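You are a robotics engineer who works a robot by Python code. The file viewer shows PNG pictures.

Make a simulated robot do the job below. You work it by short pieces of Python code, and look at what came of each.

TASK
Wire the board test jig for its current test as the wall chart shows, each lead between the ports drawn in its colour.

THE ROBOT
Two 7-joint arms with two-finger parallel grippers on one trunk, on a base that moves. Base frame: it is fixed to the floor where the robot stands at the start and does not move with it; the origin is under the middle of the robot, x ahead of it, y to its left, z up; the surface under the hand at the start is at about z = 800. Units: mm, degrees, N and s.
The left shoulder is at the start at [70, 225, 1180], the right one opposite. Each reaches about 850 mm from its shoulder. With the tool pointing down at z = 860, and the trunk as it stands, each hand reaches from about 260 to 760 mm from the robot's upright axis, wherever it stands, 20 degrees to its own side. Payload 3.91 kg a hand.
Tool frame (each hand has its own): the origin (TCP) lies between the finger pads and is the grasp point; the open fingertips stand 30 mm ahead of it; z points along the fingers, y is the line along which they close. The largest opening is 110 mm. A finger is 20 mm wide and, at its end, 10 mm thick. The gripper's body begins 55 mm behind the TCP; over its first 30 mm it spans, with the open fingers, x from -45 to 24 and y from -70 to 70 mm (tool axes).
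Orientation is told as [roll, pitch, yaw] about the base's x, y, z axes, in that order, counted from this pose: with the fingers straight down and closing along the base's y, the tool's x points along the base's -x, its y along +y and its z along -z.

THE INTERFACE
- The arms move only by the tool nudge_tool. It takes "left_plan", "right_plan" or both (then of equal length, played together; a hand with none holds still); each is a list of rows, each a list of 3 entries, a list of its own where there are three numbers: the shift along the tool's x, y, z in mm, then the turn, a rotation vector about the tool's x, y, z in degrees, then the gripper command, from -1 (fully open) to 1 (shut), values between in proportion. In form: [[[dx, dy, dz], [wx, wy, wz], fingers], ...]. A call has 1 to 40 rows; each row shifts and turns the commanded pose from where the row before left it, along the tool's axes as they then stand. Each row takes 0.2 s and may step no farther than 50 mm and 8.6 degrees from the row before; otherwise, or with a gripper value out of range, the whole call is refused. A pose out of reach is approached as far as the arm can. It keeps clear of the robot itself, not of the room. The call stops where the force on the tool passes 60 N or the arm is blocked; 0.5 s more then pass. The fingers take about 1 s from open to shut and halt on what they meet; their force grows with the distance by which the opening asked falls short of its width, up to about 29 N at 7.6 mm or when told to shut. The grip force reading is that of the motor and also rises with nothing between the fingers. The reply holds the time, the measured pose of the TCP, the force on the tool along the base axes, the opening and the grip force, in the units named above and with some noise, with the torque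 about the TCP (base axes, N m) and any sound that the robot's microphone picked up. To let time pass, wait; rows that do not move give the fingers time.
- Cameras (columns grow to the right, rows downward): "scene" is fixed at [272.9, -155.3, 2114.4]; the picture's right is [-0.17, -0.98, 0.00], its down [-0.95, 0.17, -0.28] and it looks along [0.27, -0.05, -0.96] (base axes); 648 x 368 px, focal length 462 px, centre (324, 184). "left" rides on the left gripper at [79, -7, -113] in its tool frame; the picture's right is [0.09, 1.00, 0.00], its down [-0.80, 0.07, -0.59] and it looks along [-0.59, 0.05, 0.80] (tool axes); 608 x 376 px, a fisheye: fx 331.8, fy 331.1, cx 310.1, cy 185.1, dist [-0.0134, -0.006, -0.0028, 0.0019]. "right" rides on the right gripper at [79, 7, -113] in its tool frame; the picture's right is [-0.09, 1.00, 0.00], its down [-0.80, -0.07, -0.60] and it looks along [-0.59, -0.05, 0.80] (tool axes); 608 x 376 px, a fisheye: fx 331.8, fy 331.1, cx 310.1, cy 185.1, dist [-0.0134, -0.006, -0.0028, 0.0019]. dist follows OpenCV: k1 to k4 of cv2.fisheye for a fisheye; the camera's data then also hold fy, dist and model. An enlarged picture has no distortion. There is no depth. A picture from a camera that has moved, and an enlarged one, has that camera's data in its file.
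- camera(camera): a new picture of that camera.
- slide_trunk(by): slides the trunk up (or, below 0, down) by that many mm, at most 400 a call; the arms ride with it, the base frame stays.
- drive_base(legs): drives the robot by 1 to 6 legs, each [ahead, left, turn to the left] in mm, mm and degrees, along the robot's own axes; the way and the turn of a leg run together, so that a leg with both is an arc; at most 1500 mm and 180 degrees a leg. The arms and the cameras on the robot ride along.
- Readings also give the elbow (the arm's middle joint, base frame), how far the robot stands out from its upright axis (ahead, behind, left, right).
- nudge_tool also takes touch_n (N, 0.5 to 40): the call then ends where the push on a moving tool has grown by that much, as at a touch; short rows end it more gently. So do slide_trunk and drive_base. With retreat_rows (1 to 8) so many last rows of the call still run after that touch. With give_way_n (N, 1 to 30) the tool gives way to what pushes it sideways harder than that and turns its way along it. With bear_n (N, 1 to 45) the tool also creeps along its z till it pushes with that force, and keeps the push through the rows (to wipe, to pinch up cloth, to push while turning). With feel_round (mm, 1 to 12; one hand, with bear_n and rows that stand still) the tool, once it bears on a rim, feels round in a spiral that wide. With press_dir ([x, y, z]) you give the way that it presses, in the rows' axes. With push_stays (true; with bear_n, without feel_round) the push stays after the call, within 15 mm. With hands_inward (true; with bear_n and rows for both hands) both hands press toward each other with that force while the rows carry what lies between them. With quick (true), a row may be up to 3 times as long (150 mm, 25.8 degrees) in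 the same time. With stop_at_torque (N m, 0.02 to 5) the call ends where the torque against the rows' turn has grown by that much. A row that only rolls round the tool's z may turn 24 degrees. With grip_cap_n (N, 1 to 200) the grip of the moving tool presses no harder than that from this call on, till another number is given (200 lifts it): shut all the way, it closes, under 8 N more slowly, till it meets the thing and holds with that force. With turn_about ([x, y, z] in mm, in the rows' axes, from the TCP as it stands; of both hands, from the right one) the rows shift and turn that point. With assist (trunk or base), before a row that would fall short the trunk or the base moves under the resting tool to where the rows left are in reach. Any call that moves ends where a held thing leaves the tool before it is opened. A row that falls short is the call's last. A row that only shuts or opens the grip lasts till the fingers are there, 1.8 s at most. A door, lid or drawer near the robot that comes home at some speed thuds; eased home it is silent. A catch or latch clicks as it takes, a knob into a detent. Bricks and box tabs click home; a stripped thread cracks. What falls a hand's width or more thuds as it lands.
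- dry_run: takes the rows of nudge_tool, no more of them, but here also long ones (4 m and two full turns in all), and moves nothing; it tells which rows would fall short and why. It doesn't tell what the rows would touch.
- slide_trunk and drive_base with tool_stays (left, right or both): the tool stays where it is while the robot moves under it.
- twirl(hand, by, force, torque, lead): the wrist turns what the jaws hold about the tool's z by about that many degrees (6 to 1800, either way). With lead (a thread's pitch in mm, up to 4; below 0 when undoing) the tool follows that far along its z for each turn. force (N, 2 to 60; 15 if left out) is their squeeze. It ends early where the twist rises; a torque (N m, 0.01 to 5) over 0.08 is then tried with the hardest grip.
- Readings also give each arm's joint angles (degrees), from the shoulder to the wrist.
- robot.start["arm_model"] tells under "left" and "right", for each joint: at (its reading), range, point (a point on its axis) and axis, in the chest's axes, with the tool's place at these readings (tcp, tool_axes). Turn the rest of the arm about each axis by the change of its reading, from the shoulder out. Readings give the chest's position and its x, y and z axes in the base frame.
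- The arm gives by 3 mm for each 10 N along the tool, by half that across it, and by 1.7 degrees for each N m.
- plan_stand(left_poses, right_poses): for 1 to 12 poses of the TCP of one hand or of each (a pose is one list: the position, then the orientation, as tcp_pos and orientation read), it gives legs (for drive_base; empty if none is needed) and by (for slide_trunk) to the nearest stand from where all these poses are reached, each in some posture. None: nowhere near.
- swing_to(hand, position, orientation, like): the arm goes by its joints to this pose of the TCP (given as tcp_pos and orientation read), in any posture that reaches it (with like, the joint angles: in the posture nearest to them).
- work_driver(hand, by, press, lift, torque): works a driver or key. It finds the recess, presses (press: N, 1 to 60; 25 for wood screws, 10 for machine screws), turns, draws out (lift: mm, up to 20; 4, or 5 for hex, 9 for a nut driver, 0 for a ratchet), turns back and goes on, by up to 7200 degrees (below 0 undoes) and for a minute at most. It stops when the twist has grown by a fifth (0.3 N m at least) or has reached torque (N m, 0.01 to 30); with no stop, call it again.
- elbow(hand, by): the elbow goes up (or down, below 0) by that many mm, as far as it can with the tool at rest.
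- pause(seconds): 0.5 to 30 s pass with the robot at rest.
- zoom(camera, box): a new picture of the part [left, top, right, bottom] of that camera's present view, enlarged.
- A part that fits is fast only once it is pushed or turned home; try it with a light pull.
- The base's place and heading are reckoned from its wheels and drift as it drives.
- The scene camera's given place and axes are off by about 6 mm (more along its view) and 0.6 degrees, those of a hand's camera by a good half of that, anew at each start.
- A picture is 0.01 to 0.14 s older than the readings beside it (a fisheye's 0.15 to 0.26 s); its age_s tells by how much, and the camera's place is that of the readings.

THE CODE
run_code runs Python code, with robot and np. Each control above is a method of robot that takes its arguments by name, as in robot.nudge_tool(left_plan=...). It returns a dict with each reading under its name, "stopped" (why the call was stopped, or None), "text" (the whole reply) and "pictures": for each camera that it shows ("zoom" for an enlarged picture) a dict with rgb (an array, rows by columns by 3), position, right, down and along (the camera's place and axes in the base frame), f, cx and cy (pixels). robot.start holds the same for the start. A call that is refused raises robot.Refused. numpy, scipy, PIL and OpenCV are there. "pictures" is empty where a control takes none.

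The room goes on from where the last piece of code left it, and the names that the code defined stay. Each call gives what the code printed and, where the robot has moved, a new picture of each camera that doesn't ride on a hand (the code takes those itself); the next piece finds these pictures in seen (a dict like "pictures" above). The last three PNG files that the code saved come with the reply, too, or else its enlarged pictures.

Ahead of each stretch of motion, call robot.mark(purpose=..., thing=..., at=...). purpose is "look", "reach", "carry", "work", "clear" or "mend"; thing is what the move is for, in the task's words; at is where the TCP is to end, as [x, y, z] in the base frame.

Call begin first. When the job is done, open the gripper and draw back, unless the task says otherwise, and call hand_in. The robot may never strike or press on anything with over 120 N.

Request:
begin()

```text
The code runs in /workdir/runs/start0.
time_s: 0.0
left_tcp_pos: [488.6, -59.3, 1167.5]
left_orientation: [0.0, 0.1, 0.0]
left_wrist_force: [0.1, -0.5, 0.2]
left_torque: [0.01, 0.02, 0.03]
left_finger_gap: 109.9
left_grip_force: 0.1
left_joint angles: [154.4, -11.8, -139.4, 78.1, -28.8, 72.8, -166.3]
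left_elbow: [209.4, 151.6, 1439.8]
right_tcp_pos: [366.4, -492.1, 1095.6]
right_orientation: [0.1, 0.2, -0.1]
right_wrist_force: [-0.2, 1.0, 0.3]
right_torque: [0.03, 0.0, -0.03]
right_finger_gap: 109.6
right_grip_force: 0.1
right_joint angles: [6.4, 126.9, -4.7, 102.5, -83.9, 36.2, 100.8]
right_elbow: [68.5, -464.3, 1360.7]
trunk travel left (down, up): [-675.0, 265.0]
robot x, y, heading: [4.3, -1.2, 0.2]
stands out: [534.0, 265.0, 287.0, 563.0]
chest position: [3.9, -2.9, 1179.9]
chest axes: [[1.0, 0.0, -0.0032], [0.0, 1.0, 0.0024], [0.0032, -0.0024, 1.0]]
at 0 s; pictures: scene
```

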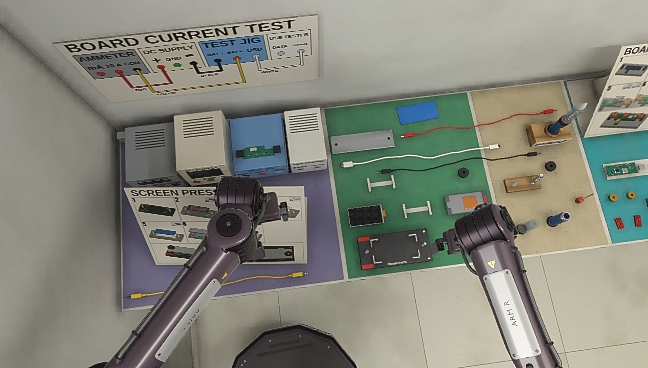

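```python
from PIL import Image
import json
def sv(p,name): Image.fromarray(p['rgb']).save(name)
print(robot.start.keys())
print(robot.start['arm_model'])
r=robot.zoom(camera='scene',box=[40,5,330,115]); sv(r['pictures']['zoom'],'a.png'); print({k:v for k,v in r['pictures']['zoom'].items() if k!='rgb'}, r['pictures']['zoom']['rgb'].shape)
r=robot.zoom(camera='scene',box=[110,95,340,215]); sv(r['pictures']['zoom'],'b.png')
r=robot.zoom(camera='scene',box=[320,80,600,280]); sv(r['pictures']['zoom'],'c.png')
```

```text
dict_keys(['stopped', 'text', 'time_s', 'left_tcp_pos', 'left_orientation', 'left_wrist_force', 'left_torque', 'left_finger_gap', 'left_grip_force', 'left_joint angles', 'left_elbow', 'right_tcp_pos', 'right_orientation', 'right_wrist_force', 'right_torque', 'right_finger_gap', 'right_grip_force', 'right_joint angles', 'right_elbow', 'trunk travel left (down, up)', 'robot x, y, heading', 'stands out', 'chest position', 'chest axes', 'pictures', 'arm_model'])
{'left': {'at': [154.38, -11.77, -139.35, 78.15, -28.78, 72.78, -166.33], 'range': [[-66.0, 170.0], [-23.0, 147.0], [-147.0, 147.0], [2.0, 144.0], [-84.0, 84.0], [-115.0, 115.0], [-172.0, 172.0]], 'point': [[66.2, 157.9, 0.0], [66.2, 227.9, -0.1], [104.1, 209.7, 79.5], [205.0, 154.5, 256.3], [410.4, -36.8, 203.3], [480.1, -53.8, 181.5], [480.4, -54.0, 126.5]], 'axis': [[0.0, -1.0, 0.0024], [-0.903, 0.001, 0.4296], [-0.4206, 0.2019, -0.8845], [0.6548, 0.7424, -0.1418], [-0.2826, 0.0664, -0.9569], [0.2364, 0.9717, -0.0024], [-0.0053, 0.0037, 1.0]], 'slides': [False, False, False, False, False, False, False], 'tcp': [481.1, -54.5, -8.5], 'tool_axes': [[-1.0, 0.0001, -0.0053], [0.0001, 1.0, -0.0037], [0.0053, -0.0037, -1.0]]}, 'right': {'at': [6.44, 126.89, -4.73, 102.45, -83.92, 36.23, 100.84], 'range': [[-66.0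, 170.0], [-23.0, 147.0], [-147.0, 147.0], [2.0, 144.0], [-84.0, 84.0], [-115.0, 115.0], [-172.0, 172.0]], 'point': [[66.2, -152.1, 0.8], [66.2, -222.1, 0.9], [60.0, -294.0, 54.8], [65.4, -462.6, 181.4], [350.3, -443.1, 170.3], [358.9, -486.9, 110.0], [359.2, -487.1, 55.0]], 'axis': [[0.0, -1.0, 0.0024], [-0.9933, -0.0003, -0.1153], [-0.0692, -0.7984, 0.5982], [-0.01, 0.6001, 0.7999], [0.1475, -0.7903, 0.5948], [0.9824, 0.1868, 0.0046], [0.0054, -0.0036, -1.0]], 'slides': [False, False, False, False, False, False, False], 'tcp': [359.9, -487.6, -80.0], 'tool_axes': [[-1.0, 0.0013, -0.0054], [0.0013, 1.0, -0.0036], [0.0054, -0.0036, -1.0]]}}
{'position': array([ 272.9, -155.3, 2114.4]), 'right': array([-0.1741, -0.9847,  0.    ]), 'down': array([-0.9459,  0.1673, -0.278 ]), 'along': array([ 0.2737, -0.0484, -0.9606]), 'f': 1033.0, 'cx': 634.6, 'cy': 411.1, 'age_s': 0.132} (368, 648, 3)
at 0 s; pictures: a.png, b.png, c.png
```

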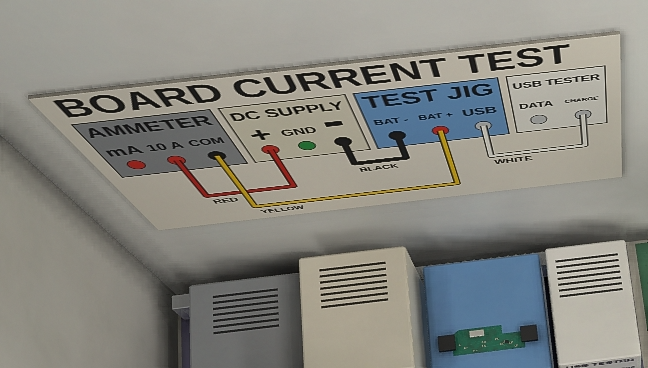

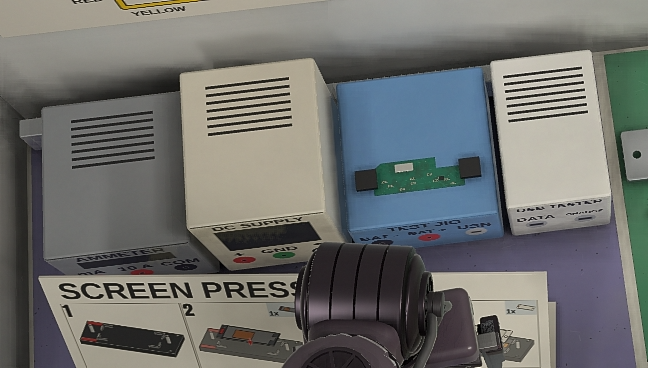

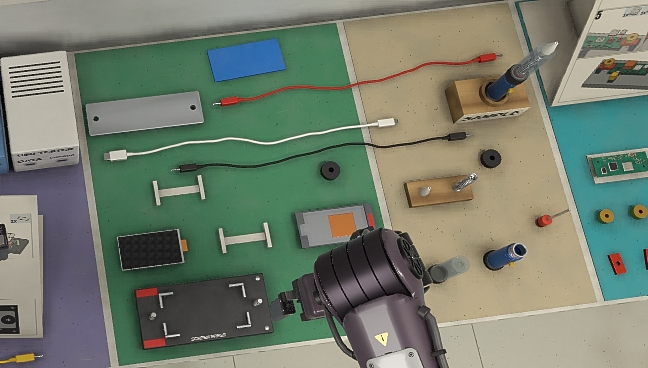

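```python
r=robot.camera(camera='left'); L0=r['pictures']['left']; sv(L0,'a.png'); print({k:v for k,v in L0.items() if k!='rgb'})
r=robot.camera(camera='right'); R0=r['pictures']['right']; sv(R0,'b.png'); print({k:v for k,v in R0.items() if k!='rgb'})
r=robot.zoom(camera='scene',box=[110,175,330,315]); sv(r['pictures']['zoom'],'c.png')
S0=robot.start['pictures']['scene']
```

```text
{'position': array([ 410. ,  -67.1, 1279.9]), 'right': array([-0.0876,  0.9961,  0.0014]), 'down': array([0.8013, 0.0696, 0.5941]), 'along': array([ 0.5917,  0.0532, -0.8044]), 'f': 331.8, 'cx': 310.1, 'cy': 185.1, 'fy': 331.1, 'dist': array([-0.0134, -0.006 , -0.0028,  0.0019]), 'model': 'fisheye', 'age_s': 0.155}
{'position': array([ 287.9, -488.6, 1209. ]), 'right': array([0.0885, 0.9961, 0.0016]), 'down': array([ 0.8023, -0.0722,  0.5926]), 'along': array([ 0.5904, -0.0511, -0.8056]), 'f': 331.8, 'cx': 310.1, 'cy': 185.1, 'fy': 331.1, 'dist': array([-0.0134, -0.006 , -0.0028,  0.0019]), 'model': 'fisheye', 'age_s': 0.248}
at 0 s; pictures: a.png, b.png, c.png
```

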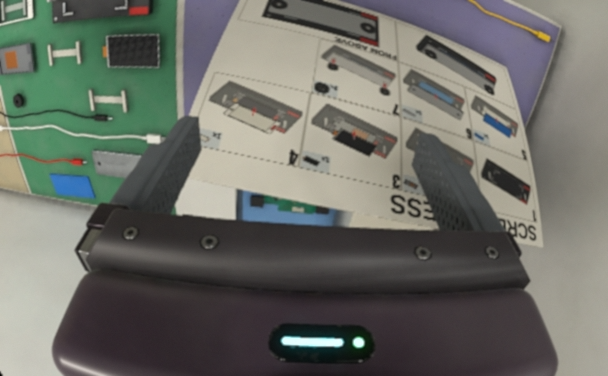

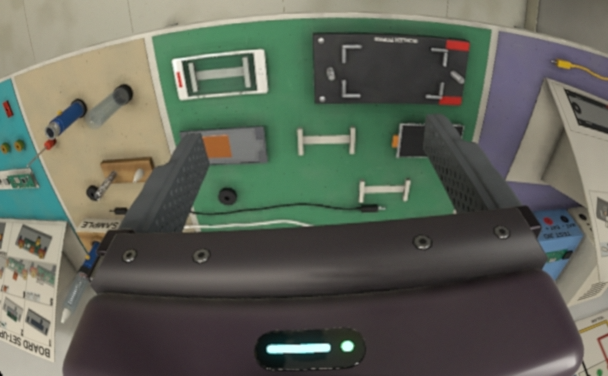

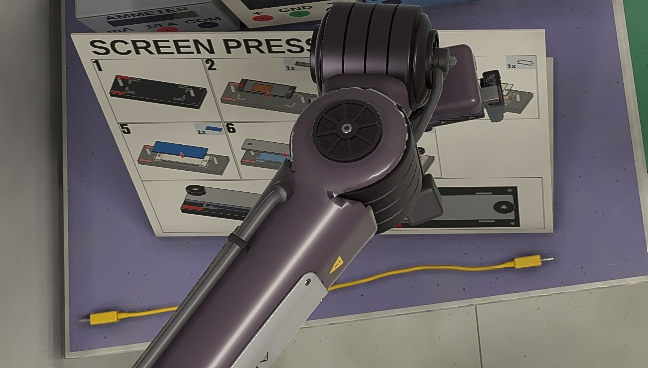

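```python
import cv2
def ray(p,u,v):
    f=p['f']; fy=p.get('fy',f)
    x=(u-p['cx'])/f; y=(v-p['cy'])/fy
    if p.get('model')=='fisheye':
        td=np.hypot(x,y); k=p['dist']; t=td
        for i in range(20):
            t=td/(1+k[0]*t**2+k[1]*t**4+k[2]*t**6+k[3]*t**8)
        s=np.sin(t)/max(td,1e-9)
        d=np.array(p['right'])*x*s+np.array(p['down'])*y*s+np.array(p['along'])*np.cos(t)
    else:
        d=np.array(p['right'])*x+np.array(p['down'])*y+np.array(p['along'])
    return np.array(p['position'],float), d/np.linalg.norm(d)
def onz(p,u,v,z):
    o,d=ray(p,u,v); return o+d*(z-o[2])/d[2]
def onplane(p,u,v,P,n):
    o,d=ray(p,u,v); return o+d*np.dot(np.array(P)-o,n)/np.dot(d,n)
def tri(*obs):
    A=np.zeros((3,3)); b=np.zeros(3); rs=[]
    for p,u,v in obs:
        o,d=ray(p,u,v); M=np.eye(3)-np.outer(d,d); A+=M; b+=M@o; rs.append((o,M))
    X=np.linalg.solve(A,b)
    return X.round(1),[round(float(np.linalg.norm(M@(X-o))),1) for o,M in rs]
def proj(p,X):
    d=np.array(X,float)-np.array(p['position'])
    x,y,z=d@np.array(p['right']),d@np.array(p['down']),d@np.array(p['along'])
    if p.get('model')=='fisheye':
        r=np.hypot(x,y); t=np.arctan2(r,z); k=p['dist']
        td=t*(1+k[0]*t**2+k[1]*t**4+k[2]*t**6+k[3]*t**8)
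        return np.array([p['cx']+p['f']*td*x/max(r,1e-9),p['cy']+p['fy']*td*y/max(r,1e-9)])
    return np.array([p['cx']+p['f']*x/z,p['cy']+p.get('fy',p['f'])*y/z])
def Z(cam,box,name=None):
    p=robot.zoom(camera=cam,box=[float(b) for b in box])['pictures']['zoom']
    if name: sv(p,name)
    return p
zR1=Z('right',[440,30,608,290],'a.png'); print(zR1['rgb'].shape,{k:v for k,v in zR1.items() if k!='rgb'})
zR2=Z('right',[510,180,608,290],'b.png')
zS1=Z('scene',[215,100,335,200],'c.png')
np.set_printoptions(precision=1,suppress=True)
for n,(u,v) in dict(fl=(122,309),fr=(346,278),fr2=(612,244),bl=(120,135),br=(470,92),ylL=(136,295),ylR=(298,275),red1=(407,135),red2=(550,110),w1=(348,165),w2=(493,147),b1=(386,171),b2=(532,155),signbl=(155,265),signbr=(308,263)).items():
    print(n,onz(S0,u,v,800))
```

```text
(608, 608, 3) {'position': array([ 287.9, -488.6, 1209. ]), 'right': array([0.0885, 0.9961, 0.0016]), 'down': array([ 0.8023, -0.0722,  0.5926]), 'along': array([ 0.5904, -0.0511, -0.8056]), 'f': 480.4, 'cx': -154.9, 'cy': 374.6, 'age_s': 0.248}
fl [392.2 386.7 800. ]
fr [ 367.3 -234.4  800. ]
fr2 [ 328.9 -999.5  800. ]
bl [909.2 364.7 800. ]
br [ 863.8 -725.4  800. ]
ylL [423.1 346.5 800. ]
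ylR [ 398.9 -103.6  800. ]
red1 [ 756.7 -498.2  800. ]
red2 [ 760.7 -953.8  800. ]
w1 [ 693.2 -302.6  800. ]
w2 [ 673.2 -746.1  800. ]
b1 [ 655.  -410.7  800. ]
b2 [ 627.9 -854.8  800. ]
signbl [496.4 288.6 800. ]
signbr [ 426.9 -136.7  800. ]
at 0 s; pictures: a.png, b.png, c.png
```

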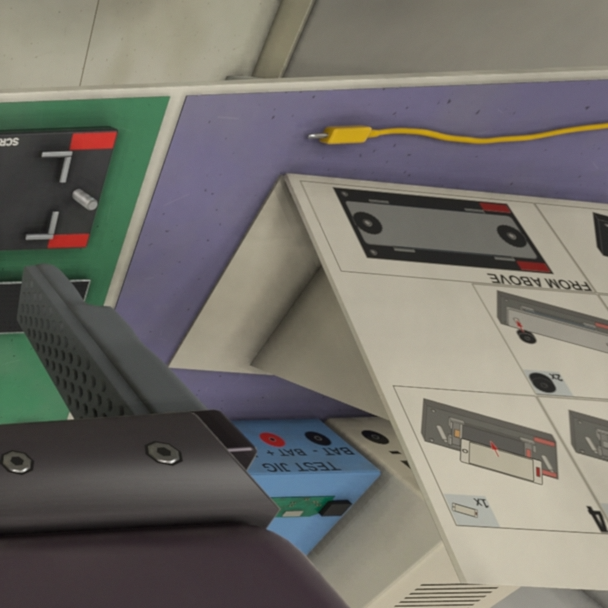

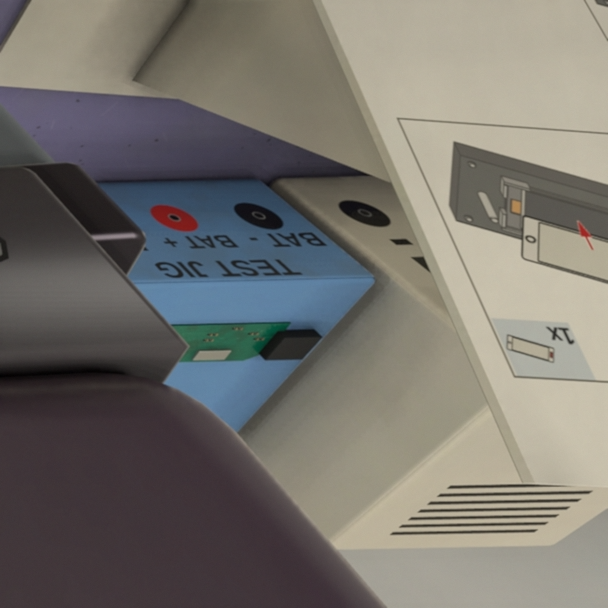

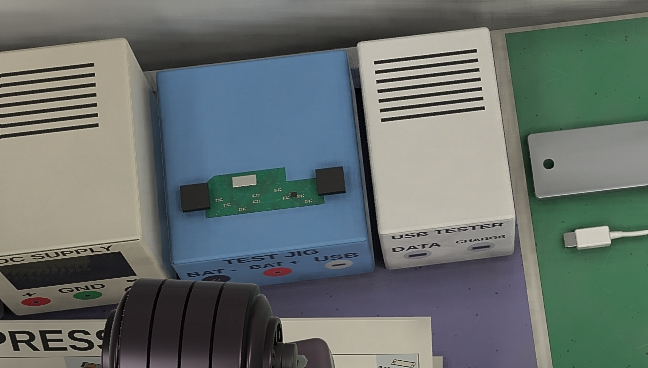

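```python
zS2=Z('scene',[110,175,330,315])
zS3=Z('scene',[110,95,340,215])
print('sign top right',tri((zR2,533,484),(zS1,431,317)))
print('sign bottom right',tri((zR1,287,175),(zS2,553,233)))
print('foot back right',tri((zR1,169,367),(zS1,443,356)))
print('BAT+',tri((zR2,174,217),(zS1,277,272)))
print('BAT-',tri((zR2,258,215),(zS1,217,278)))
print('jig top front left',tri((zR2,374,280),(zS1,172,261)))
print('sign top left',tri((L0,544,246),(zS2,72,34)))
print('yellow R tip',tri((zR1,308,137),(zS2,554,259)))
print('yellow L',tri((L0,550,39),(zS2,90,320)))
zL1=Z('left',[400,0,608,260],'a.png')
zS4=Z('scene',[115,150,235,200],'b.png')
zS5=Z('scene',[0,0,260,368],'c.png')
```

```text
sign top right (array([ 575.6, -160.5, 1060.3]), [0.8, 0.8])
sign bottom right (array([ 424.5, -133.3,  791.7]), [2.1, 2.1])
foot back right (array([ 620.2, -166.1,  786.1]), [1.2, 1.2])
BAT+ (array([703.1, -47.6, 821.4]), [0.0, 0.0])
BAT- (array([705.4,   0.3, 822.6]), [0.7, 0.7])
jig top front left (array([708.9,  26.2, 872.4]), [0.0, 0.0])
sign top left (array([ 653. ,  263.9, 1045.8]), [2.0, 2.0])
yellow R tip (array([ 396.5, -129.8,  791.9]), [2.6, 2.6])
yellow L (array([421.8, 371.9, 769.1]), [2.5, 2.5])
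at 0 s; pictures: a.png, b.png, c.png
```

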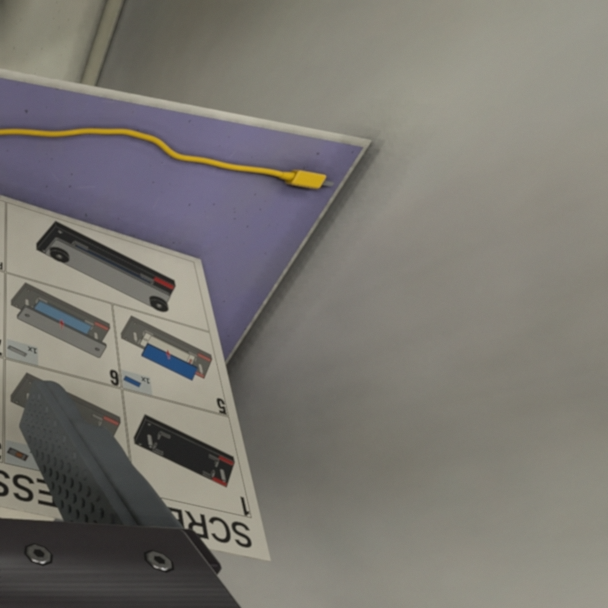

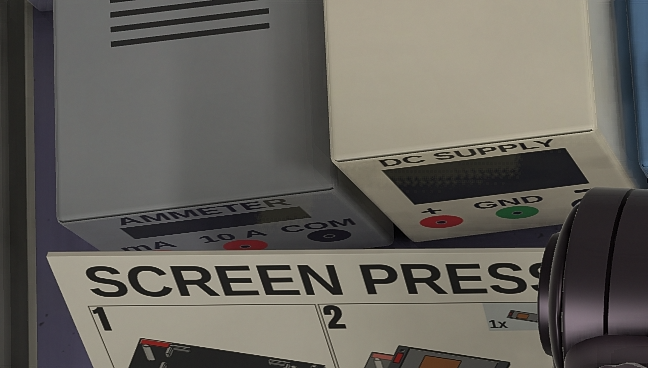

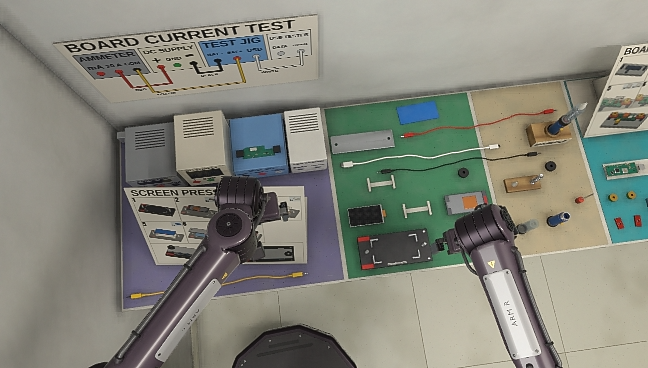

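```python
def vert(p,ub,vb,ut,vt,z0=790):
    B=onz(p,ub,vb,z0); o,d=ray(p,ut,vt)
    t=np.dot(B[:2]-o[:2],d[:2])/np.dot(d[:2],d[:2]); T=o+t*d
    return B,T
print('amm FR',vert(zS4,394,245,335,188))
print('dc FL',vert(zS4,413,241,332,161))
print('jig FR',vert(zS1,375,271,368,237))
print('usb FL',vert(zS1,386,269,379,232))
print('usb FR',vert(zS1,513,255,515,218))
print('gusset',onz(zR1,320,265,795),onz(zR1,255,365,795),onz(zR1,169,367,795),onz(zR1,287,175,795))
print('dc top back right',tri((zR2,335,549),(zS3,313,58)))
print('dc top front right',tri((zR2,487,405),(zS3,328,212)))
a=Z('scene',[120,160,180,194],'a.png'); b=Z('scene',[280,150,340,184],'b.png'); c=Z('scene',[330,145,410,190],'c.png')
```

```text
amm FR (array([713.8, 178.1, 790. ]), array([713.8, 178.1, 896.5]))
dc FL (array([714.2, 167.6, 790. ]), array([714.1, 167.8, 935.1]))
jig FR (array([ 700.5, -123.8,  790. ]), array([ 700.5, -124.8,  876.3]))
usb FL (array([ 700.6, -132.9,  790. ]), array([ 700.6, -133.8,  883.3]))
usb FR (array([ 694.4, -237.1,  790. ]), array([ 694.2, -238.1,  881.9]))
gusset [506.  -69.8 795. ] [617.6 -82.6 795. ] [ 612.1 -172.4  795. ] [ 421.3 -135.8  795. ]
dc top back right (array([865.4,  28.8, 942.8]), [0.2, 0.2])
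dc top front right (array([711.9,  28.2, 943. ]), [8.9, 8.9])
at 0 s; pictures: a.png, b.png, c.png
```

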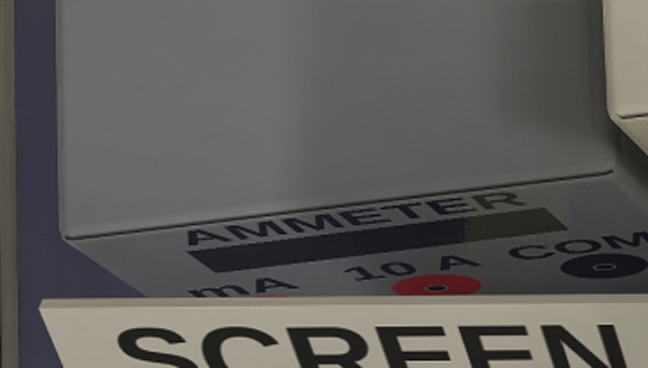

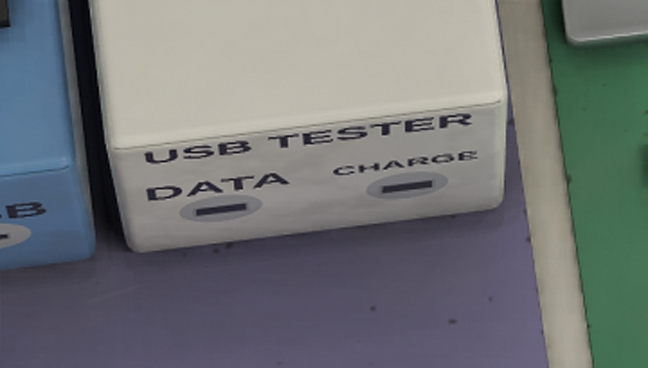

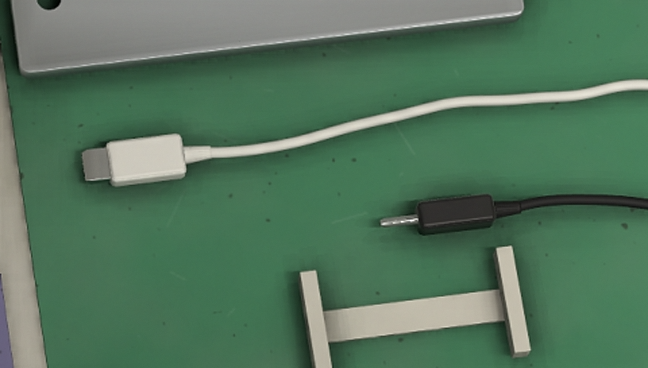

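```python
w=np.array([0.18,0.984,0])
for uv in [(133,79),(180,99),(384,176),(188,0)]:
    print(uv,onplane(zR2,*uv,[617.6,-82.6,795],w))
a=Z('scene',[200,165,310,265],'a.png'); b=Z('scene',[425,190,545,280],'b.png'); c=Z('scene',[540,30,648,160],'c.png')
```

```text
(133, 79) [620.5 -83.1 789.7]
(180, 99) [612.4 -81.7 820.2]
(384, 176) [582.8 -76.2 917.5]
(188, 0) [569.4 -73.8 788.6]
at 0 s; pictures: a.png, b.png, c.png
```

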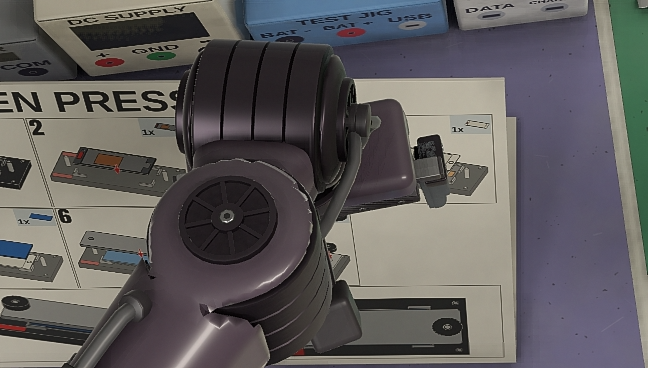

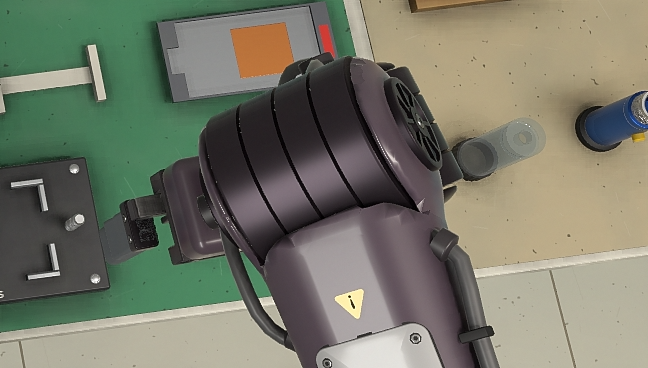

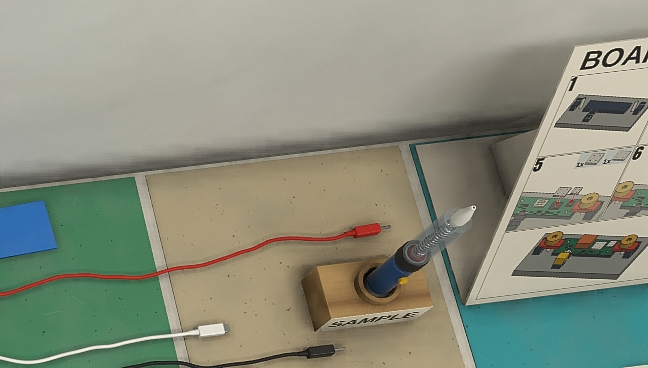

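```python
lib = r'''
import numpy as np
from scipy.spatial.transform import Rotation as Rot, Slerp
R00=np.diag([-1.,1,-1])
def o2R(o): return Rot.from_euler('xyz',o,degrees=True).as_matrix()@R00
def R2o(R): return Rot.from_matrix(R@R00.T).as_euler('xyz',degrees=True)
def unit(v): v=np.array(v,float); return v/np.linalg.norm(v)
def Rax(a,deg): return Rot.from_rotvec(unit(a)*np.radians(deg)).as_matrix()
def Rzy(z,y):
    z=unit(z); y=np.array(y,float); y=unit(y-z*(y@z)); return np.c_[np.cross(y,z),y,z]
AM=robot.start['arm_model']
def _rod(a,t):
    K=np.array([[0,-a[2],a[1]],[a[2],0,-a[0]],[-a[1],a[0],0]]); return np.eye(3)+np.sin(t)*K+(1-np.cos(t))*K@K
_AX={h:[unit(a) for a in AM[h]['axis']] for h in AM}; _PT={h:np.array(AM[h]['point'],float) for h in AM}
def fk(h,q,cp=np.zeros(3),cR=np.eye(3)):
    m=AM[h]; R=cR.copy(); t=np.array(cp,float); pts=[];axs=[]
    for i in range(7):
        p=_PT[h][i]; a=_AX[h][i]
        pts.append(R@p+t); axs.append(R@a)
        Ri=_rod(a,np.radians(q[i]-m['at'][i])); t=t+R@(p-Ri@p); R=R@Ri
    T=np.array(m['tool_axes']).T; u,s,vt=np.linalg.svd(T)
    return R@np.array(m['tcp'])+t, R@(u@vt), np.array(pts), np.array(axs)
def ik(h,P,R,q0,cp,cR=np.eye(3),n=100):
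    q=np.array(q0,float); rg=np.array(AM[h]['range'])
    for it in range(n):
        p,Rc,pts,axs=fk(h,q,cp,cR)
        e=np.r_[(P-p)/200,Rot.from_matrix(R@Rc.T).as_rotvec()]
        if np.linalg.norm(e)<1e-3: return q,True
        J=np.vstack([np.cross(axs,p-pts).T/200,axs.T])
        for k in range(3):
            dq=J.T@np.linalg.solve(J@J.T+0.003*np.eye(6),e)
            bad=((q<=rg[:,0]+2.01)&(dq<0))|((q>=rg[:,1]-2.01)&(dq>0))
            if not bad.any(): break
            J[:,bad]=0
        dq=np.degrees(dq); dq*=min(1,15/max(np.abs(dq).max(),1e-9))
        q=np.clip(q+dq,rg[:,0]+2,rg[:,1]-2)
    return q,False
ST=dict(robot.start)
def upd(r):
    for k,v in r.items():
        if k not in('pictures',): ST[k]=v
    return r
def pose(h): return np.array(ST[h+'_tcp_pos'],float), o2R(ST[h+'_orientation'])
def chest(): return np.array(ST['chest position'],float), np.array(ST['chest axes'],float).T
def g2c(gap): return float(np.clip(1-2*gap/110,-1,1))
GR={'left':-1.,'right':-1.}
def show(r=None,hs=('left','right')):
    r=r or ST
    print('t',r.get('time_s'),'stopped',r.get('stopped'),'base',r.get('robot x, y, heading'),'chest',r.get('chest position'))
    for h in hs:
        if h+'_tcp_pos' in r: print(h,r[h+'_tcp_pos'],r[h+'_orientation'],'F',r[h+'_wrist_force'],'T',r[h+'_torque'],'gap',r[h+'_finger_gap'],'gf',r[h+'_grip_force'],'\n   q',r[h+'_joint angles'],'el',r[h+'_elbow'])
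    for k in r:
        if 'sound' in k or 'heard' in k: print(k,r[k])
def sample(way,step=35,rstep=7,n=None,smooth=True,ease=True):
    """way: list of (P,R,grip); returns the poses of the rows (without the first)"""
    Ps=np.array([w[0] for w in way],float); Rs=Rot.from_matrix([w[1] for w in way]); gs=np.array([w[2] for w in way],float)
    d=[max(np.linalg.norm(Ps[i+1]-Ps[i])/step,np.degrees((Rs[i+1]*Rs[i].inv()).magnitude())/rstep,1e-3) for i in range(len(way)-1)]
    s=np.r_[0,np.cumsum(d)]
    if n is None: n=int(np.ceil(s[-1]+(1.5 if ease and s[-1]>2 else 0)))
    n=max(n,1)
    w=np.ones(n)
    if ease and n>=4: w[0]=w[-1]=0.45; w[1]=w[-2]=0.85
    u=np.cumsum(w)/w.sum()*s[-1]; u=np.clip(u,0,s[-1])
    sl=Slerp(s,Rs); out=[]
    for k,x in enumerate(u):
        hw=min(1.0,x,s[-1]-x) if smooth else 0
        xs=np.clip(np.linspace(x-hw,x+hw,7),0,s[-1])
        P=np.array([np.interp(xs,s,Ps[:,j]).mean() for j in range(3)])
        out.append((P,sl(xs).mean().as_matrix(),float(np.interp(x,s,gs))))
    return out
def torows(P0,R0,poses):
    rows=[]
    for P,R,g in poses:
        rows.append([[float(v) for v in R0.T@(P-P0)],[float(v) for v in Rot.from_matrix(R0.T@R).as_rotvec(degrees=True)],float(g)]); P0,R0=P,R
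    return rows
def plan(h,way,**k):
    P0,R0=pose(h); w=[(P0,R0,GR[h])]
    for x in way:
        w.append((np.array(x[0],float) if x[0] is not None else w[-1][0], x[1] if len(x)>1 and x[1] is not None else w[-1][1], x[2] if len(x)>2 and x[2] is not None else w[-1][2]))
    return torows(P0,R0,sample(w,**k))
def run(left=None,right=None,**kw):
    if left and right:
        while len(left)<len(right): left=left+[[[0,0,0],[0,0,0],left[-1][2]]]
        while len(right)<len(left): right=right+[[[0,0,0],[0,0,0],right[-1][2]]]
    n=len(left or right); r=None
    for i in range(0,n,40):
        a=dict(kw)
        if left: a['left_plan']=left[i:i+40]; GR['left']=a['left_plan'][-1][2]
        if right: a['right_plan']=right[i:i+40]; GR['right']=a['right_plan'][-1][2]
        r=upd(robot.nudge_tool(**a))
        if r['stopped']: break
    return r
def dry(left=None,right=None):
    a={}
    if left and right:
        while len(left)<len(right): left=left+[[[0,0,0],[0,0,0],left[-1][2]]]
        while len(right)<len(left): right=right+[[[0,0,0],[0,0,0],right[-1][2]]]
    if left: a['left_plan']=left[:40]
    if right: a['right_plan']=right[:40]
    return robot.dry_run(**a)['text']
def still(g,n=1): return [[[0,0,0],[0,0,0],float(g)] for i in range(n)]
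def C(cam,name=None):
    r=robot.camera(camera=cam); p=r['pictures'][cam]
    if name: sv(p,name)
    return p
def mark(purpose,thing,at): robot.mark(purpose=purpose,thing=thing,at=[float(v) for v in at])
'''
open('lib.py','w').write(lib); exec(lib)
cp,cR=chest()
for h in('left','right'):
    p,R,pts,axs=fk(h,ST[h+'_joint angles'],cp,cR); print(p,R2o(R)); print(pts)
    p,R,pts,axs=fk(h,[0]*7); print('zero',p,R2o(R)); print(pts); print(axs.round(2))
```

```text
[ 485.3  -57.2 1170. ] [-0.  -0.2  0.1]
[[  70.1  155.  1180.1]
 [  70.1  225.  1180.1]
 [ 108.2  206.6 1259.6]
 [ 209.6  150.8 1435.9]
 [ 415.   -40.2 1382. ]
 [ 484.7  -57.  1360. ]
 [ 484.9  -57.1 1305. ]]
zero [  68.8  225.8 -850.1] [-0.1 -0.2  0. ]
[[  66.2  157.9    0. ]
 [  66.2  227.9   -0.2]
 [  66.5  227.7  -90.2]
 [  87.2  227.1 -300.1]
 [  68.   226.5 -585.2]
 [  68.2  226.3 -660.1]
 [  68.4  226.2 -715.1]]
[[ 0. -1.  0.]
 [ 1. -0.  0.]
 [-0.  0.  1.]
 [ 0. -1.  0.]
 [ 1.  0.  0.]
 [ 0. -1.  0.]
 [-0.  0.  1.]]
[ 363.6 -490.1 1097.4] [-0.1 -0.1  0. ]
[[  70.1 -155.  1180.1]
 [  70.1 -225.  1180.1]
 [  64.1 -297.  1233.8]
 [  70.  -465.9 1360. ]
 [ 354.8 -446.1 1347.8]
 [ 363.3 -489.7 1287.4]
 [ 363.4 -489.9 1232.4]]
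zero [  68.9 -224.1 -849.2] [-0.1 -0.2  0. ]
[[  66.2 -152.1    0.8]
 [  66.2 -222.1    0.9]
 [  66.5 -222.3  -89.2]
 [  87.2 -222.9 -299.1]
 [  68.  -223.5 -584.2]
 [  68.3 -223.7 -659.2]
 [  68.4 -223.8 -714.2]]
[[ 0. -1.  0.]
 [-1. -0. -0.]
 [ 0. -0. -1.]
 [ 0. -1.  0.]
 [-1. -0. -0.]
 [ 0. -1.  0.]
 [ 0. -0. -1.]]
at 0 s; pictures: none, as the robot has not moved
```

```python
ez=np.array([0,0,1.]); sw=unit([0.18,0.984,0]); sn=np.cross(sw,ez)
up=0.5*sn+0.866*ez; nb=np.cross(sw,up)
print(sn,up.round(2),nb.round(2))
top=np.array([614,52,1055.])
G=top-10*up
rng=np.random.default_rng(0)
def allik(h,P,R,cp,cR=np.eye(3),N=30):
    rg=np.array(AM[h]['range']); out=[]
    for i in range(N):
        q,ok=ik(h,P,R,rng.uniform(rg[:,0],rg[:,1]),cp,cR)
        if ok and all(np.abs(q-x).max()>20 for x in out): out.append(q)
    return out
for h in ('left','right'):
  for sgn in (1,-1):
    R=Rzy(-up,sgn*nb)
    for dx in (60,110):
        c=np.array([dx,0,1180.])
        q,ok=ik(h,G,R,ST[h+'_joint angles'],c)
        print(h,sgn,dx,R2o(R),'camera side',R[:,0].round(1),'near',ok,q)
        for q in allik(h,G,R,c): print('     ',q,fk(h,q,c)[2][3])
```

```text
[ 1.  -0.2  0. ] [ 0.5 -0.1  0.9] [ 0.8 -0.2 -0.5]
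left 1 60 [ -30.     0.  -100.4] camera side [0.2 1.  0. ] near False [ 107.6    1.3 -145.    44.4   82.   113.  -170. ]
left 1 110 [ -30.     0.  -100.4] camera side [0.2 1.  0. ] near False [ 111.4    2.6 -145.    54.4   81.5  113.  -170. ]
left -1 60 [30.   0.  79.6] camera side [-0.2 -1.   0. ] near False [ 125.6   -8.9 -145.    61.6  -67.    79.  -131.9]
left -1 110 [30.   0.  79.6] camera side [-0.2 -1.   0. ] near False [ 127.9   -9.8 -145.    66.6  -73.5   79.6 -136.9]
right 1 60 [ -30.     0.  -100.4] camera side [0.2 1.  0. ] near False [-64.  145.   66.3  76.  -82.   58.6 170. ]
      [ 102.5  -12.1 -144.9   26.9   45.2  109.3   -5.6] [ 413.7 -147.8 1228.6]
right 1 110 [ -30.     0.  -100.4] camera side [0.2 1.  0. ] near False [-64.  145.   63.6  79.1 -82.   63.8 170. ]
      [ 122.8  -16.8 -145.    54.   -48.5   91.5  -91.4] [ 423.2 -123.9 1321.7]
      [ 107.7   -8.2 -144.4   42.5   71.1  104.2   21. ] [ 462.3 -167.7 1256.2]
right -1 60 [30.   0.  79.6] camera side [-0.2 -1.   0. ] near False [-64.  145.   83.2  93.8 -82.   41.1  79.6]
right -1 110 [30.   0.  79.6] camera side [-0.2 -1.   0. ] near False [-64.  145.   84.   98.2 -82.   43.1  83.6]
      [ 108.1   -8.3 -145.    42.8   70.5  103.5 -159.9] [ 461.7 -167.4 1258.2]
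      [ 122.8  -16.8 -145.    54.1  -48.3   91.5   88.9] [ 423.2 -124.1 1321.8]
at 0 s; pictures: none, as the robot has not moved
```

```python
def margin(h,q):
    rg=np.array(AM[h]['range']); return np.minimum(q-rg[:,0],rg[:,1]-q).min()
for h in ('left','right'):
  for sgn in (1,-1):
   for al in (0,25):
    zz=-up*np.cos(np.radians(al))+np.sin(np.radians(al))*sw*(1 if h=='right' else -1)
    R=Rzy(zz,sgn*nb)
    for dx,cz in ((100,1300),(100,1400)):
        c=np.array([dx,0,cz])
        q,ok=ik(h,G,R,ST[h+'_joint angles'],c)
        qs=allik(h,G,R,c,N=12); qs.sort(key=lambda q:-margin(h,q))
        print(h,sgn,al,cz,'near',ok,q.round(),'| best',qs[0].round() if qs else None)
print(robot.plan_stand(left_poses=[list(G)+[30,0,79.6]])['text'])
```

```text
left 1 0 1300 near False [  92.   -1. -145.   37.   82.  113. -170.] | best None
left 1 0 1400 near False [  75.   -4. -145.   19.   82.  113. -170.] | best None
left 1 25 1300 near False [  90.    3. -145.   36.   82.  105. -170.] | best [ 100.    3. -127.   49.  -82.   68.   34.]
left 1 25 1400 near False [  71.   -3. -138.   15.   82.  113. -170.] | best [  85.   -4. -131.   32.  -81.   67.   27.]
left -1 0 1300 near False [ 107.  -13. -145.   50.  -82.   70. -146.] | best None
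left -1 0 1400 near False [  90.  -16. -145.   35.  -82.   62. -149.] | best None
left -1 25 1300 near True [ 107.    7. -137.   63.  -52.   73. -120.] | best [ 100.    3. -127.   49.  -82.   68. -146.]
left -1 25 1400 near True [  95.    3. -140.   54.  -44.   69. -119.] | best [  85.   -4. -131.   32.  -81.   67. -154.]
right 1 0 1300 near False [-64. 145.  57.  81. -82.  61. 170.] | best None
right 1 0 1400 near False [-64. 145.  55.  86. -82.  52. 170.] | best None
right 1 25 1300 near False [-64. 145.  50.  78. -82.  80. 170.] | best [ 102.   10. -120.   69.  -42.   54.  -87.]
right 1 25 1400 near False [-64. 145.  42.  79. -75.  78. 170.] | best [  89.    5. -120.   58.  -44.   50.  -96.]
right -1 0 1300 near False [-64. 145.  57. 105. -38.  35.  98.] | best [  85.  -14. -145.   20.   79.  112. -156.]
right -1 0 1400 near False [-64. 145.  42. 107. -22.  30.  94.] | best None
right -1 25 1300 near False [-64. 145.  51. 104. -20.  34. 107.] | best None
right -1 25 1400 near False [-64. 145.  45. 109. -20.  24. 104.] | best [ 78.   3. -96.  44. -73.  35.  60.]
legs: [[150.0, 0.0, 0.0]]
by: 0.0
at 0 s; pictures: scene
```

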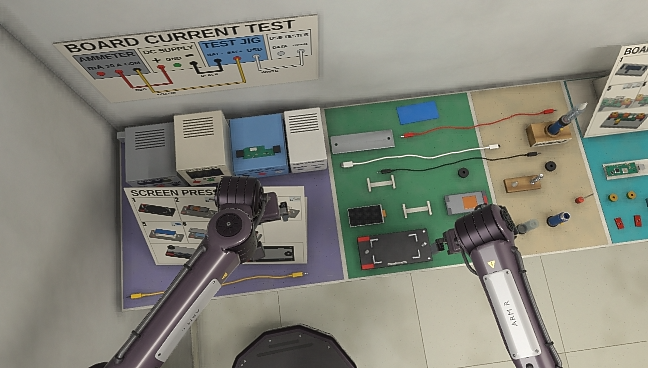

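```python
mark('reach','sign in front of the ports',[588,-59,1287])
r=upd(robot.slide_trunk(by=120)); 
r=upd(robot.drive_base(legs=[[100,0,0]])); print(r['text'])
L1=C('left','a.png'); R1=C('right','b.png')
```

```text
time_s: 3.9
left_tcp_pos: [592.4, -61.4, 1288.1]
left_orientation: [0.0, 0.2, -0.1]
left_wrist_force: [0.4, 0.5, -0.3]
left_torque: [-0.01, -0.04, 0.0]
left_finger_gap: 109.9
left_grip_force: 0.0
left_joint angles: [154.5, -11.8, -139.3, 78.2, -28.8, 72.9, -166.3]
left_elbow: [312.4, 150.9, 1556.0]
right_tcp_pos: [470.3, -494.3, 1215.4]
right_orientation: [0.1, 0.3, -0.2]
right_wrist_force: [-0.5, 0.2, 0.2]
right_torque: [-0.01, 0.04, 0.0]
right_finger_gap: 109.6
right_grip_force: 0.0
right_joint angles: [6.6, 127.0, -4.8, 102.6, -84.0, 36.4, 100.8]
right_elbow: [172.3, -466.4, 1480.7]
trunk travel left (down, up): [-794.0, 146.0]
robot x, y, heading: [102.5, 0.5, -0.1]
stands out: [535.0, 265.0, 287.0, 563.0]
chest position: [107.8, -3.9, 1299.6]
chest axes: [[1.0, -0.0019, -0.0042], [0.0019, 1.0, 0.0025], [0.0042, -0.0025, 1.0]]
at 4 s; pictures: scene, a.png, b.png
```

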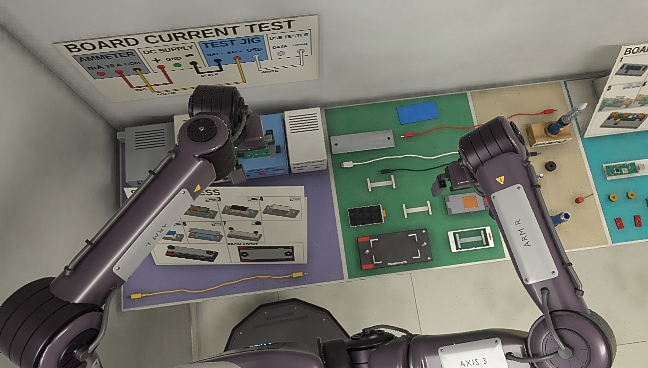

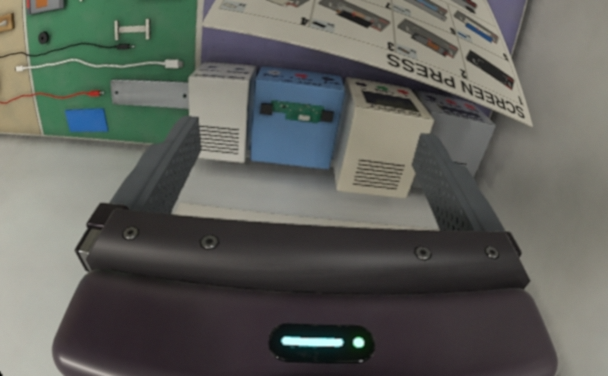

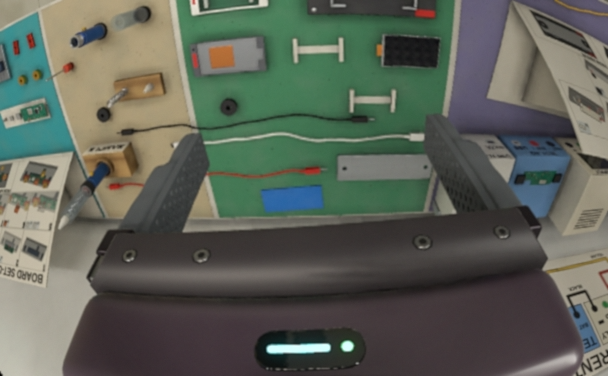

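```python
S1=seen['scene']
zL2=Z('left',[180,0,360,180],'a.png'); zL3=Z('left',[360,0,540,180],'b.png'); zR3=Z('right',[428,0,608,240],'c.png')
zS6=Z('scene',[110,175,330,315])
```

```text
at 4 s; pictures: a.png, b.png, c.png
```

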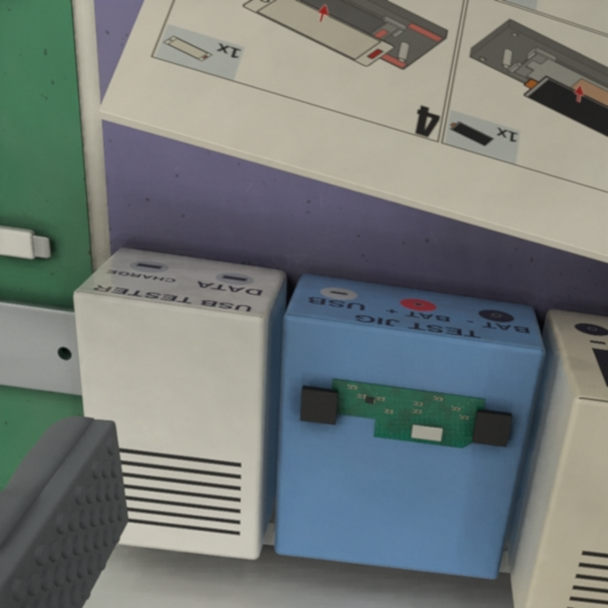

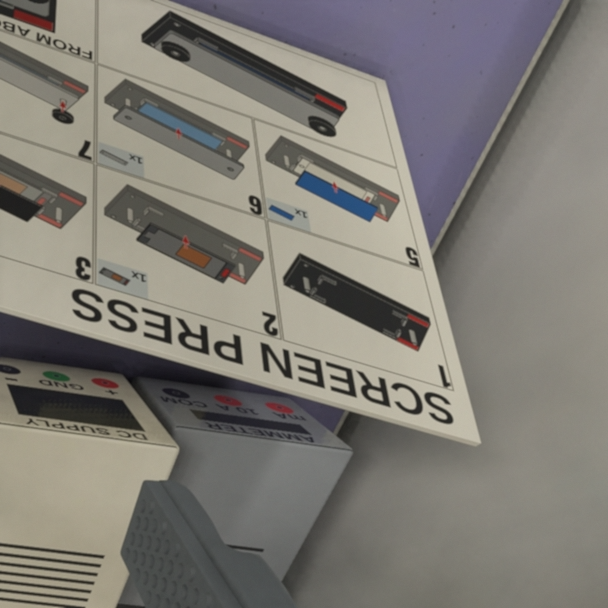

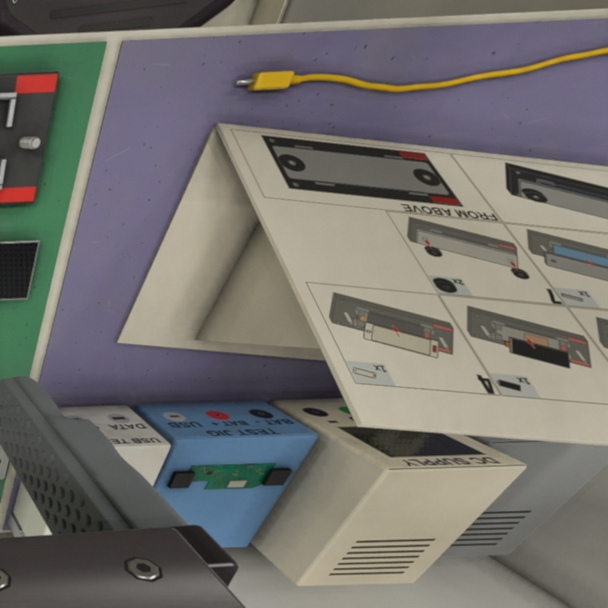

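```python
print('top right',tri((zL2,101,115),(zR3,359,426),(zR2,533,484),(zS1,431,317)))
print('top left',tri((zL3,480,443),(zL1,269,560),(zS4,47,252)))
print('bottom left',tri((zL3,385,80),(zL1,201,259),(zS2,157,236)))
print('bottom right',tri((zR3,217,124),(zR1,287,175),(zS2,553,233)))
print('foot br',tri((zR3,118,343),(zR1,169,367),(zS1,443,356)))
print('wedge br',tri((zR3,197,340),(zR1,253,365)))
print('BAT+',tri((zL2,418,304),(zR3,217,414),(zR2,174,217),(zS1,277,272)))
print('BAT-',tri((zL2,496,316),(zR3,259,413),(zR2,258,215)))
print('USB',tri((zL2,339,294),(zR3,174,415),(zS1,339,265)))
print('DATA',tri((zL2,235,277),(zR3,120,417),(zS1,417,255)))
print('CHARGE',tri((zL2,148,265),(zS1,481,247)))
print('minus',tri((zL2,592,329),(zR3,315,412),(zR2,364,213)))
print('plus',tri((zL3,104,382),(zS4,441,221)))
print('GND',tri((zL3,56,376),(zS4,517,212)))
print('COM',tri((zL3,176,393),(zS4,329,236)))
print('10A',tri((zL3,227,400),(zS4,245,247)))
print('dc top FL',tri((zL3,178,448),(zR3,525,465),(zS4,332,161)))
print('amm top FL',tri((zL3,352,450),(zS4,58,223)))
print('yellow tip',tri((zR3,236,83),(zR1,308,137),(zS2,554,259)))
```

```text
top right (array([ 570.2, -166.8, 1063.4]), [6.0, 2.7, 0.9, 7.6])
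top left (array([ 652. ,  262.1, 1043.9]), [6.3, 4.9, 4.3])
bottom left (array([497. , 289. , 769.6]), [7.5, 1.6, 6.8])
bottom right (array([ 422.5, -134.5,  791. ]), [4.5, 1.6, 4.1])
foot br (array([ 618.7, -166.5,  785.3]), [3.4, 1.3, 2.7])
wedge br (array([613. , -91.1, 800.6]), [0.7, 0.7])
BAT+ (array([694.9, -57.3, 829.3]), [9.1, 2.7, 0.7, 10.3])
BAT- (array([691.6, -17.6, 835.8]), [1.8, 0.8, 1.8])
USB (array([ 692.3, -106.1,  829.6]), [8.3, 3.3, 10.0])
DATA (array([ 687.5, -168.3,  833.1]), [8.1, 3.7, 10.6])
CHARGE (array([ 664. , -207. ,  906.2]), [3.6, 3.6])
minus (array([694.4,  41.8, 837.2]), [1.5, 0.1, 1.5])
plus (array([766.8, 183.5, 647.5]), [4.5, 4.5])
GND (array([790.2, 152.1, 570.8]), [4.7, 4.7])
COM (array([748.5, 234.2, 712.4]), [3.0, 3.0])
10A (array([745.4, 278.3, 727.8]), [2.7, 2.7])
dc top FL (array([710.3, 159.5, 937.1]), [9.8, 2.5, 7.8])
amm top FL (array([739.7, 341.2, 837.9]), [1.5, 1.5])
yellow tip (array([ 394.7, -130.9,  792. ]), [3.8, 1.3, 4.4])
at 4 s; pictures: none, as the robot has not moved
```

```python
top=np.array([611,46,1056.])
al=25; zz=-up*np.cos(np.radians(al))-np.sin(np.radians(al))*sw
Rs=Rzy(zz,-nb); G=top-6*up+8*sw
print(R2o(Rs),G)
way=[(G-75*zz+np.array([0,0,10]),Rs,g2c(60)),(G,Rs,g2c(60))]
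rows=plan('left',way); print(len(rows)); print(dry(left=rows))
R2=Rax(ez,7.7)@Rs
rows=plan('left',way+[(G+[-120,0,10],R2)]); print(len(rows)); print(dry(left=rows))
```

```text
[32.5 21.5 92.8] [ 609.5   54.4 1050.8]
18
left hand would fall short: row 13 (row 13: joint 3 at its end (1 is at the shoulder); short by 16.0 mm and 7.0 degrees; another posture of the arm reaches the last pose; with assist the robot looks for a place from which the rows are in reach)
21
left hand would fall short: row 12 (row 12: joint 3 at its end (1 is at the shoulder); short by 10.0 mm and 3.0 degrees; another posture of the arm reaches the last pose; with assist the robot looks for a place from which the rows are in reach)
at 4 s; pictures: scene
```

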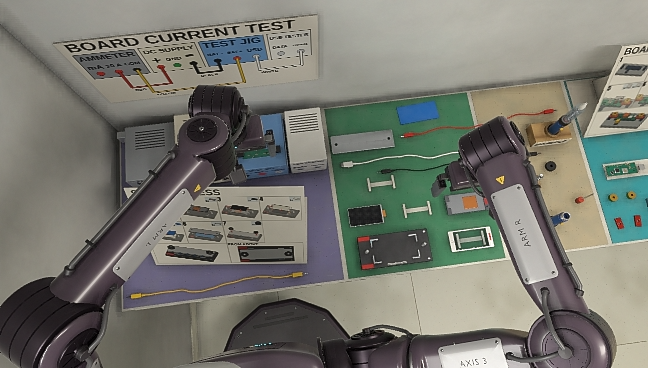

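```python
cp,cR=chest()
for al in (25,30,35,40):
    zz=-up*np.cos(np.radians(al))-np.sin(np.radians(al))*sw
    Rs=Rzy(zz,-nb); G=top-4*up+8*sw
    for nm,way in (('a',[(G-60*zz+np.array([0,0,10]),Rs,g2c(60)),(G,Rs,g2c(60))]),('b',[(G-60*zz+np.array([0,0,10]),Rs,g2c(60)),(G,Rs,g2c(60)),(G+[-120,0,10],Rax(ez,7.7)@Rs)])):
        rows=plan('left',way); print(al,nm,len(rows),dry(left=rows)[:200])
    for P in (G-60*zz,G,G+[-120,0,10]):
        q,ok=ik('left',P,Rs,ST['left_joint angles'],cp,cR); print('   ',ok,q.round())
```

```text
25 a 17 every row is in reach
25 b 21 every row is in reach
    True [ 112.    3. -144.   55.  -60.   85. -131.]
    True [ 109.    9. -136.   66.  -52.   72. -120.]
    True [ 114.   28. -126.  101.  -49.   53. -104.]
30 a 18 every row is in reach
30 b 21 every row is in reach
    True [ 111.    9. -140.   59.  -54.   83. -125.]
    True [ 107.   13. -132.   67.  -51.   70. -119.]
    True [ 112.   32. -124.  102.  -47.   52. -104.]
35 a 18 every row is in reach
35 b 21 every row is in reach
    True [ 110.   14. -136.   60.  -54.   81. -125.]
    True [ 105.   17. -128.   68.  -51.   69. -118.]
    True [ 109.   36. -122.  103.  -45.   52. -104.]
40 a 18 every row is in reach
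40 b 22 every row is in reach
    True [ 107.   18. -131.   61.  -53.   79. -124.]
    True [ 102.   21. -124.   69.  -50.   68. -118.]
    True [ 106.   40. -120.  104.  -43.   51. -104.]
at 4 s; pictures: scene
```

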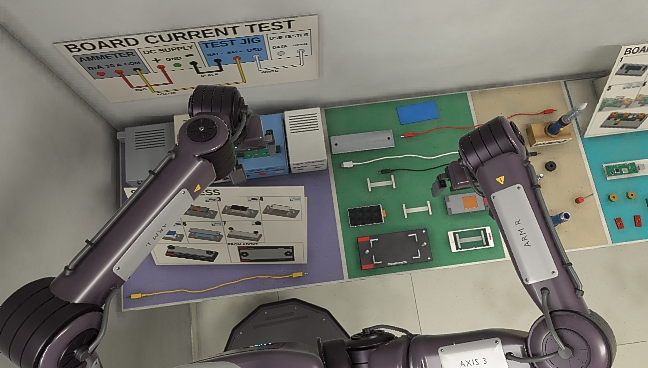

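```python
al=28; zz=-up*np.cos(np.radians(al))-np.sin(np.radians(al))*sw
Rs=Rzy(zz,-nb); G=top-5*up+8*sw
mark('reach','sign in front of the ports',G)
r=run(left=plan('left',[(G-58*zz+np.array([0,0,6]),Rs,g2c(60))])); show(r,('left',))
L2=C('left','a.png'); R2p=C('right','b.png')
```

```text
t 8.7 stopped None base [102.3, 0.5, -0.1] chest [106.1, -2.4, 1299.6]
left [637.0, 76.9, 1101.6] [33.2, 23.9, 94.5] F [-0.6, -0.2, 0.6] T [0.0, -0.01, -0.01] gap 59.9 gf 0.0 
   q [113.5, 8.4, -140.4, 61.1, -54.4, 81.8, -125.1] el [455.0, 253.5, 1404.5]
at 9 s; pictures: scene, a.png, b.png
```

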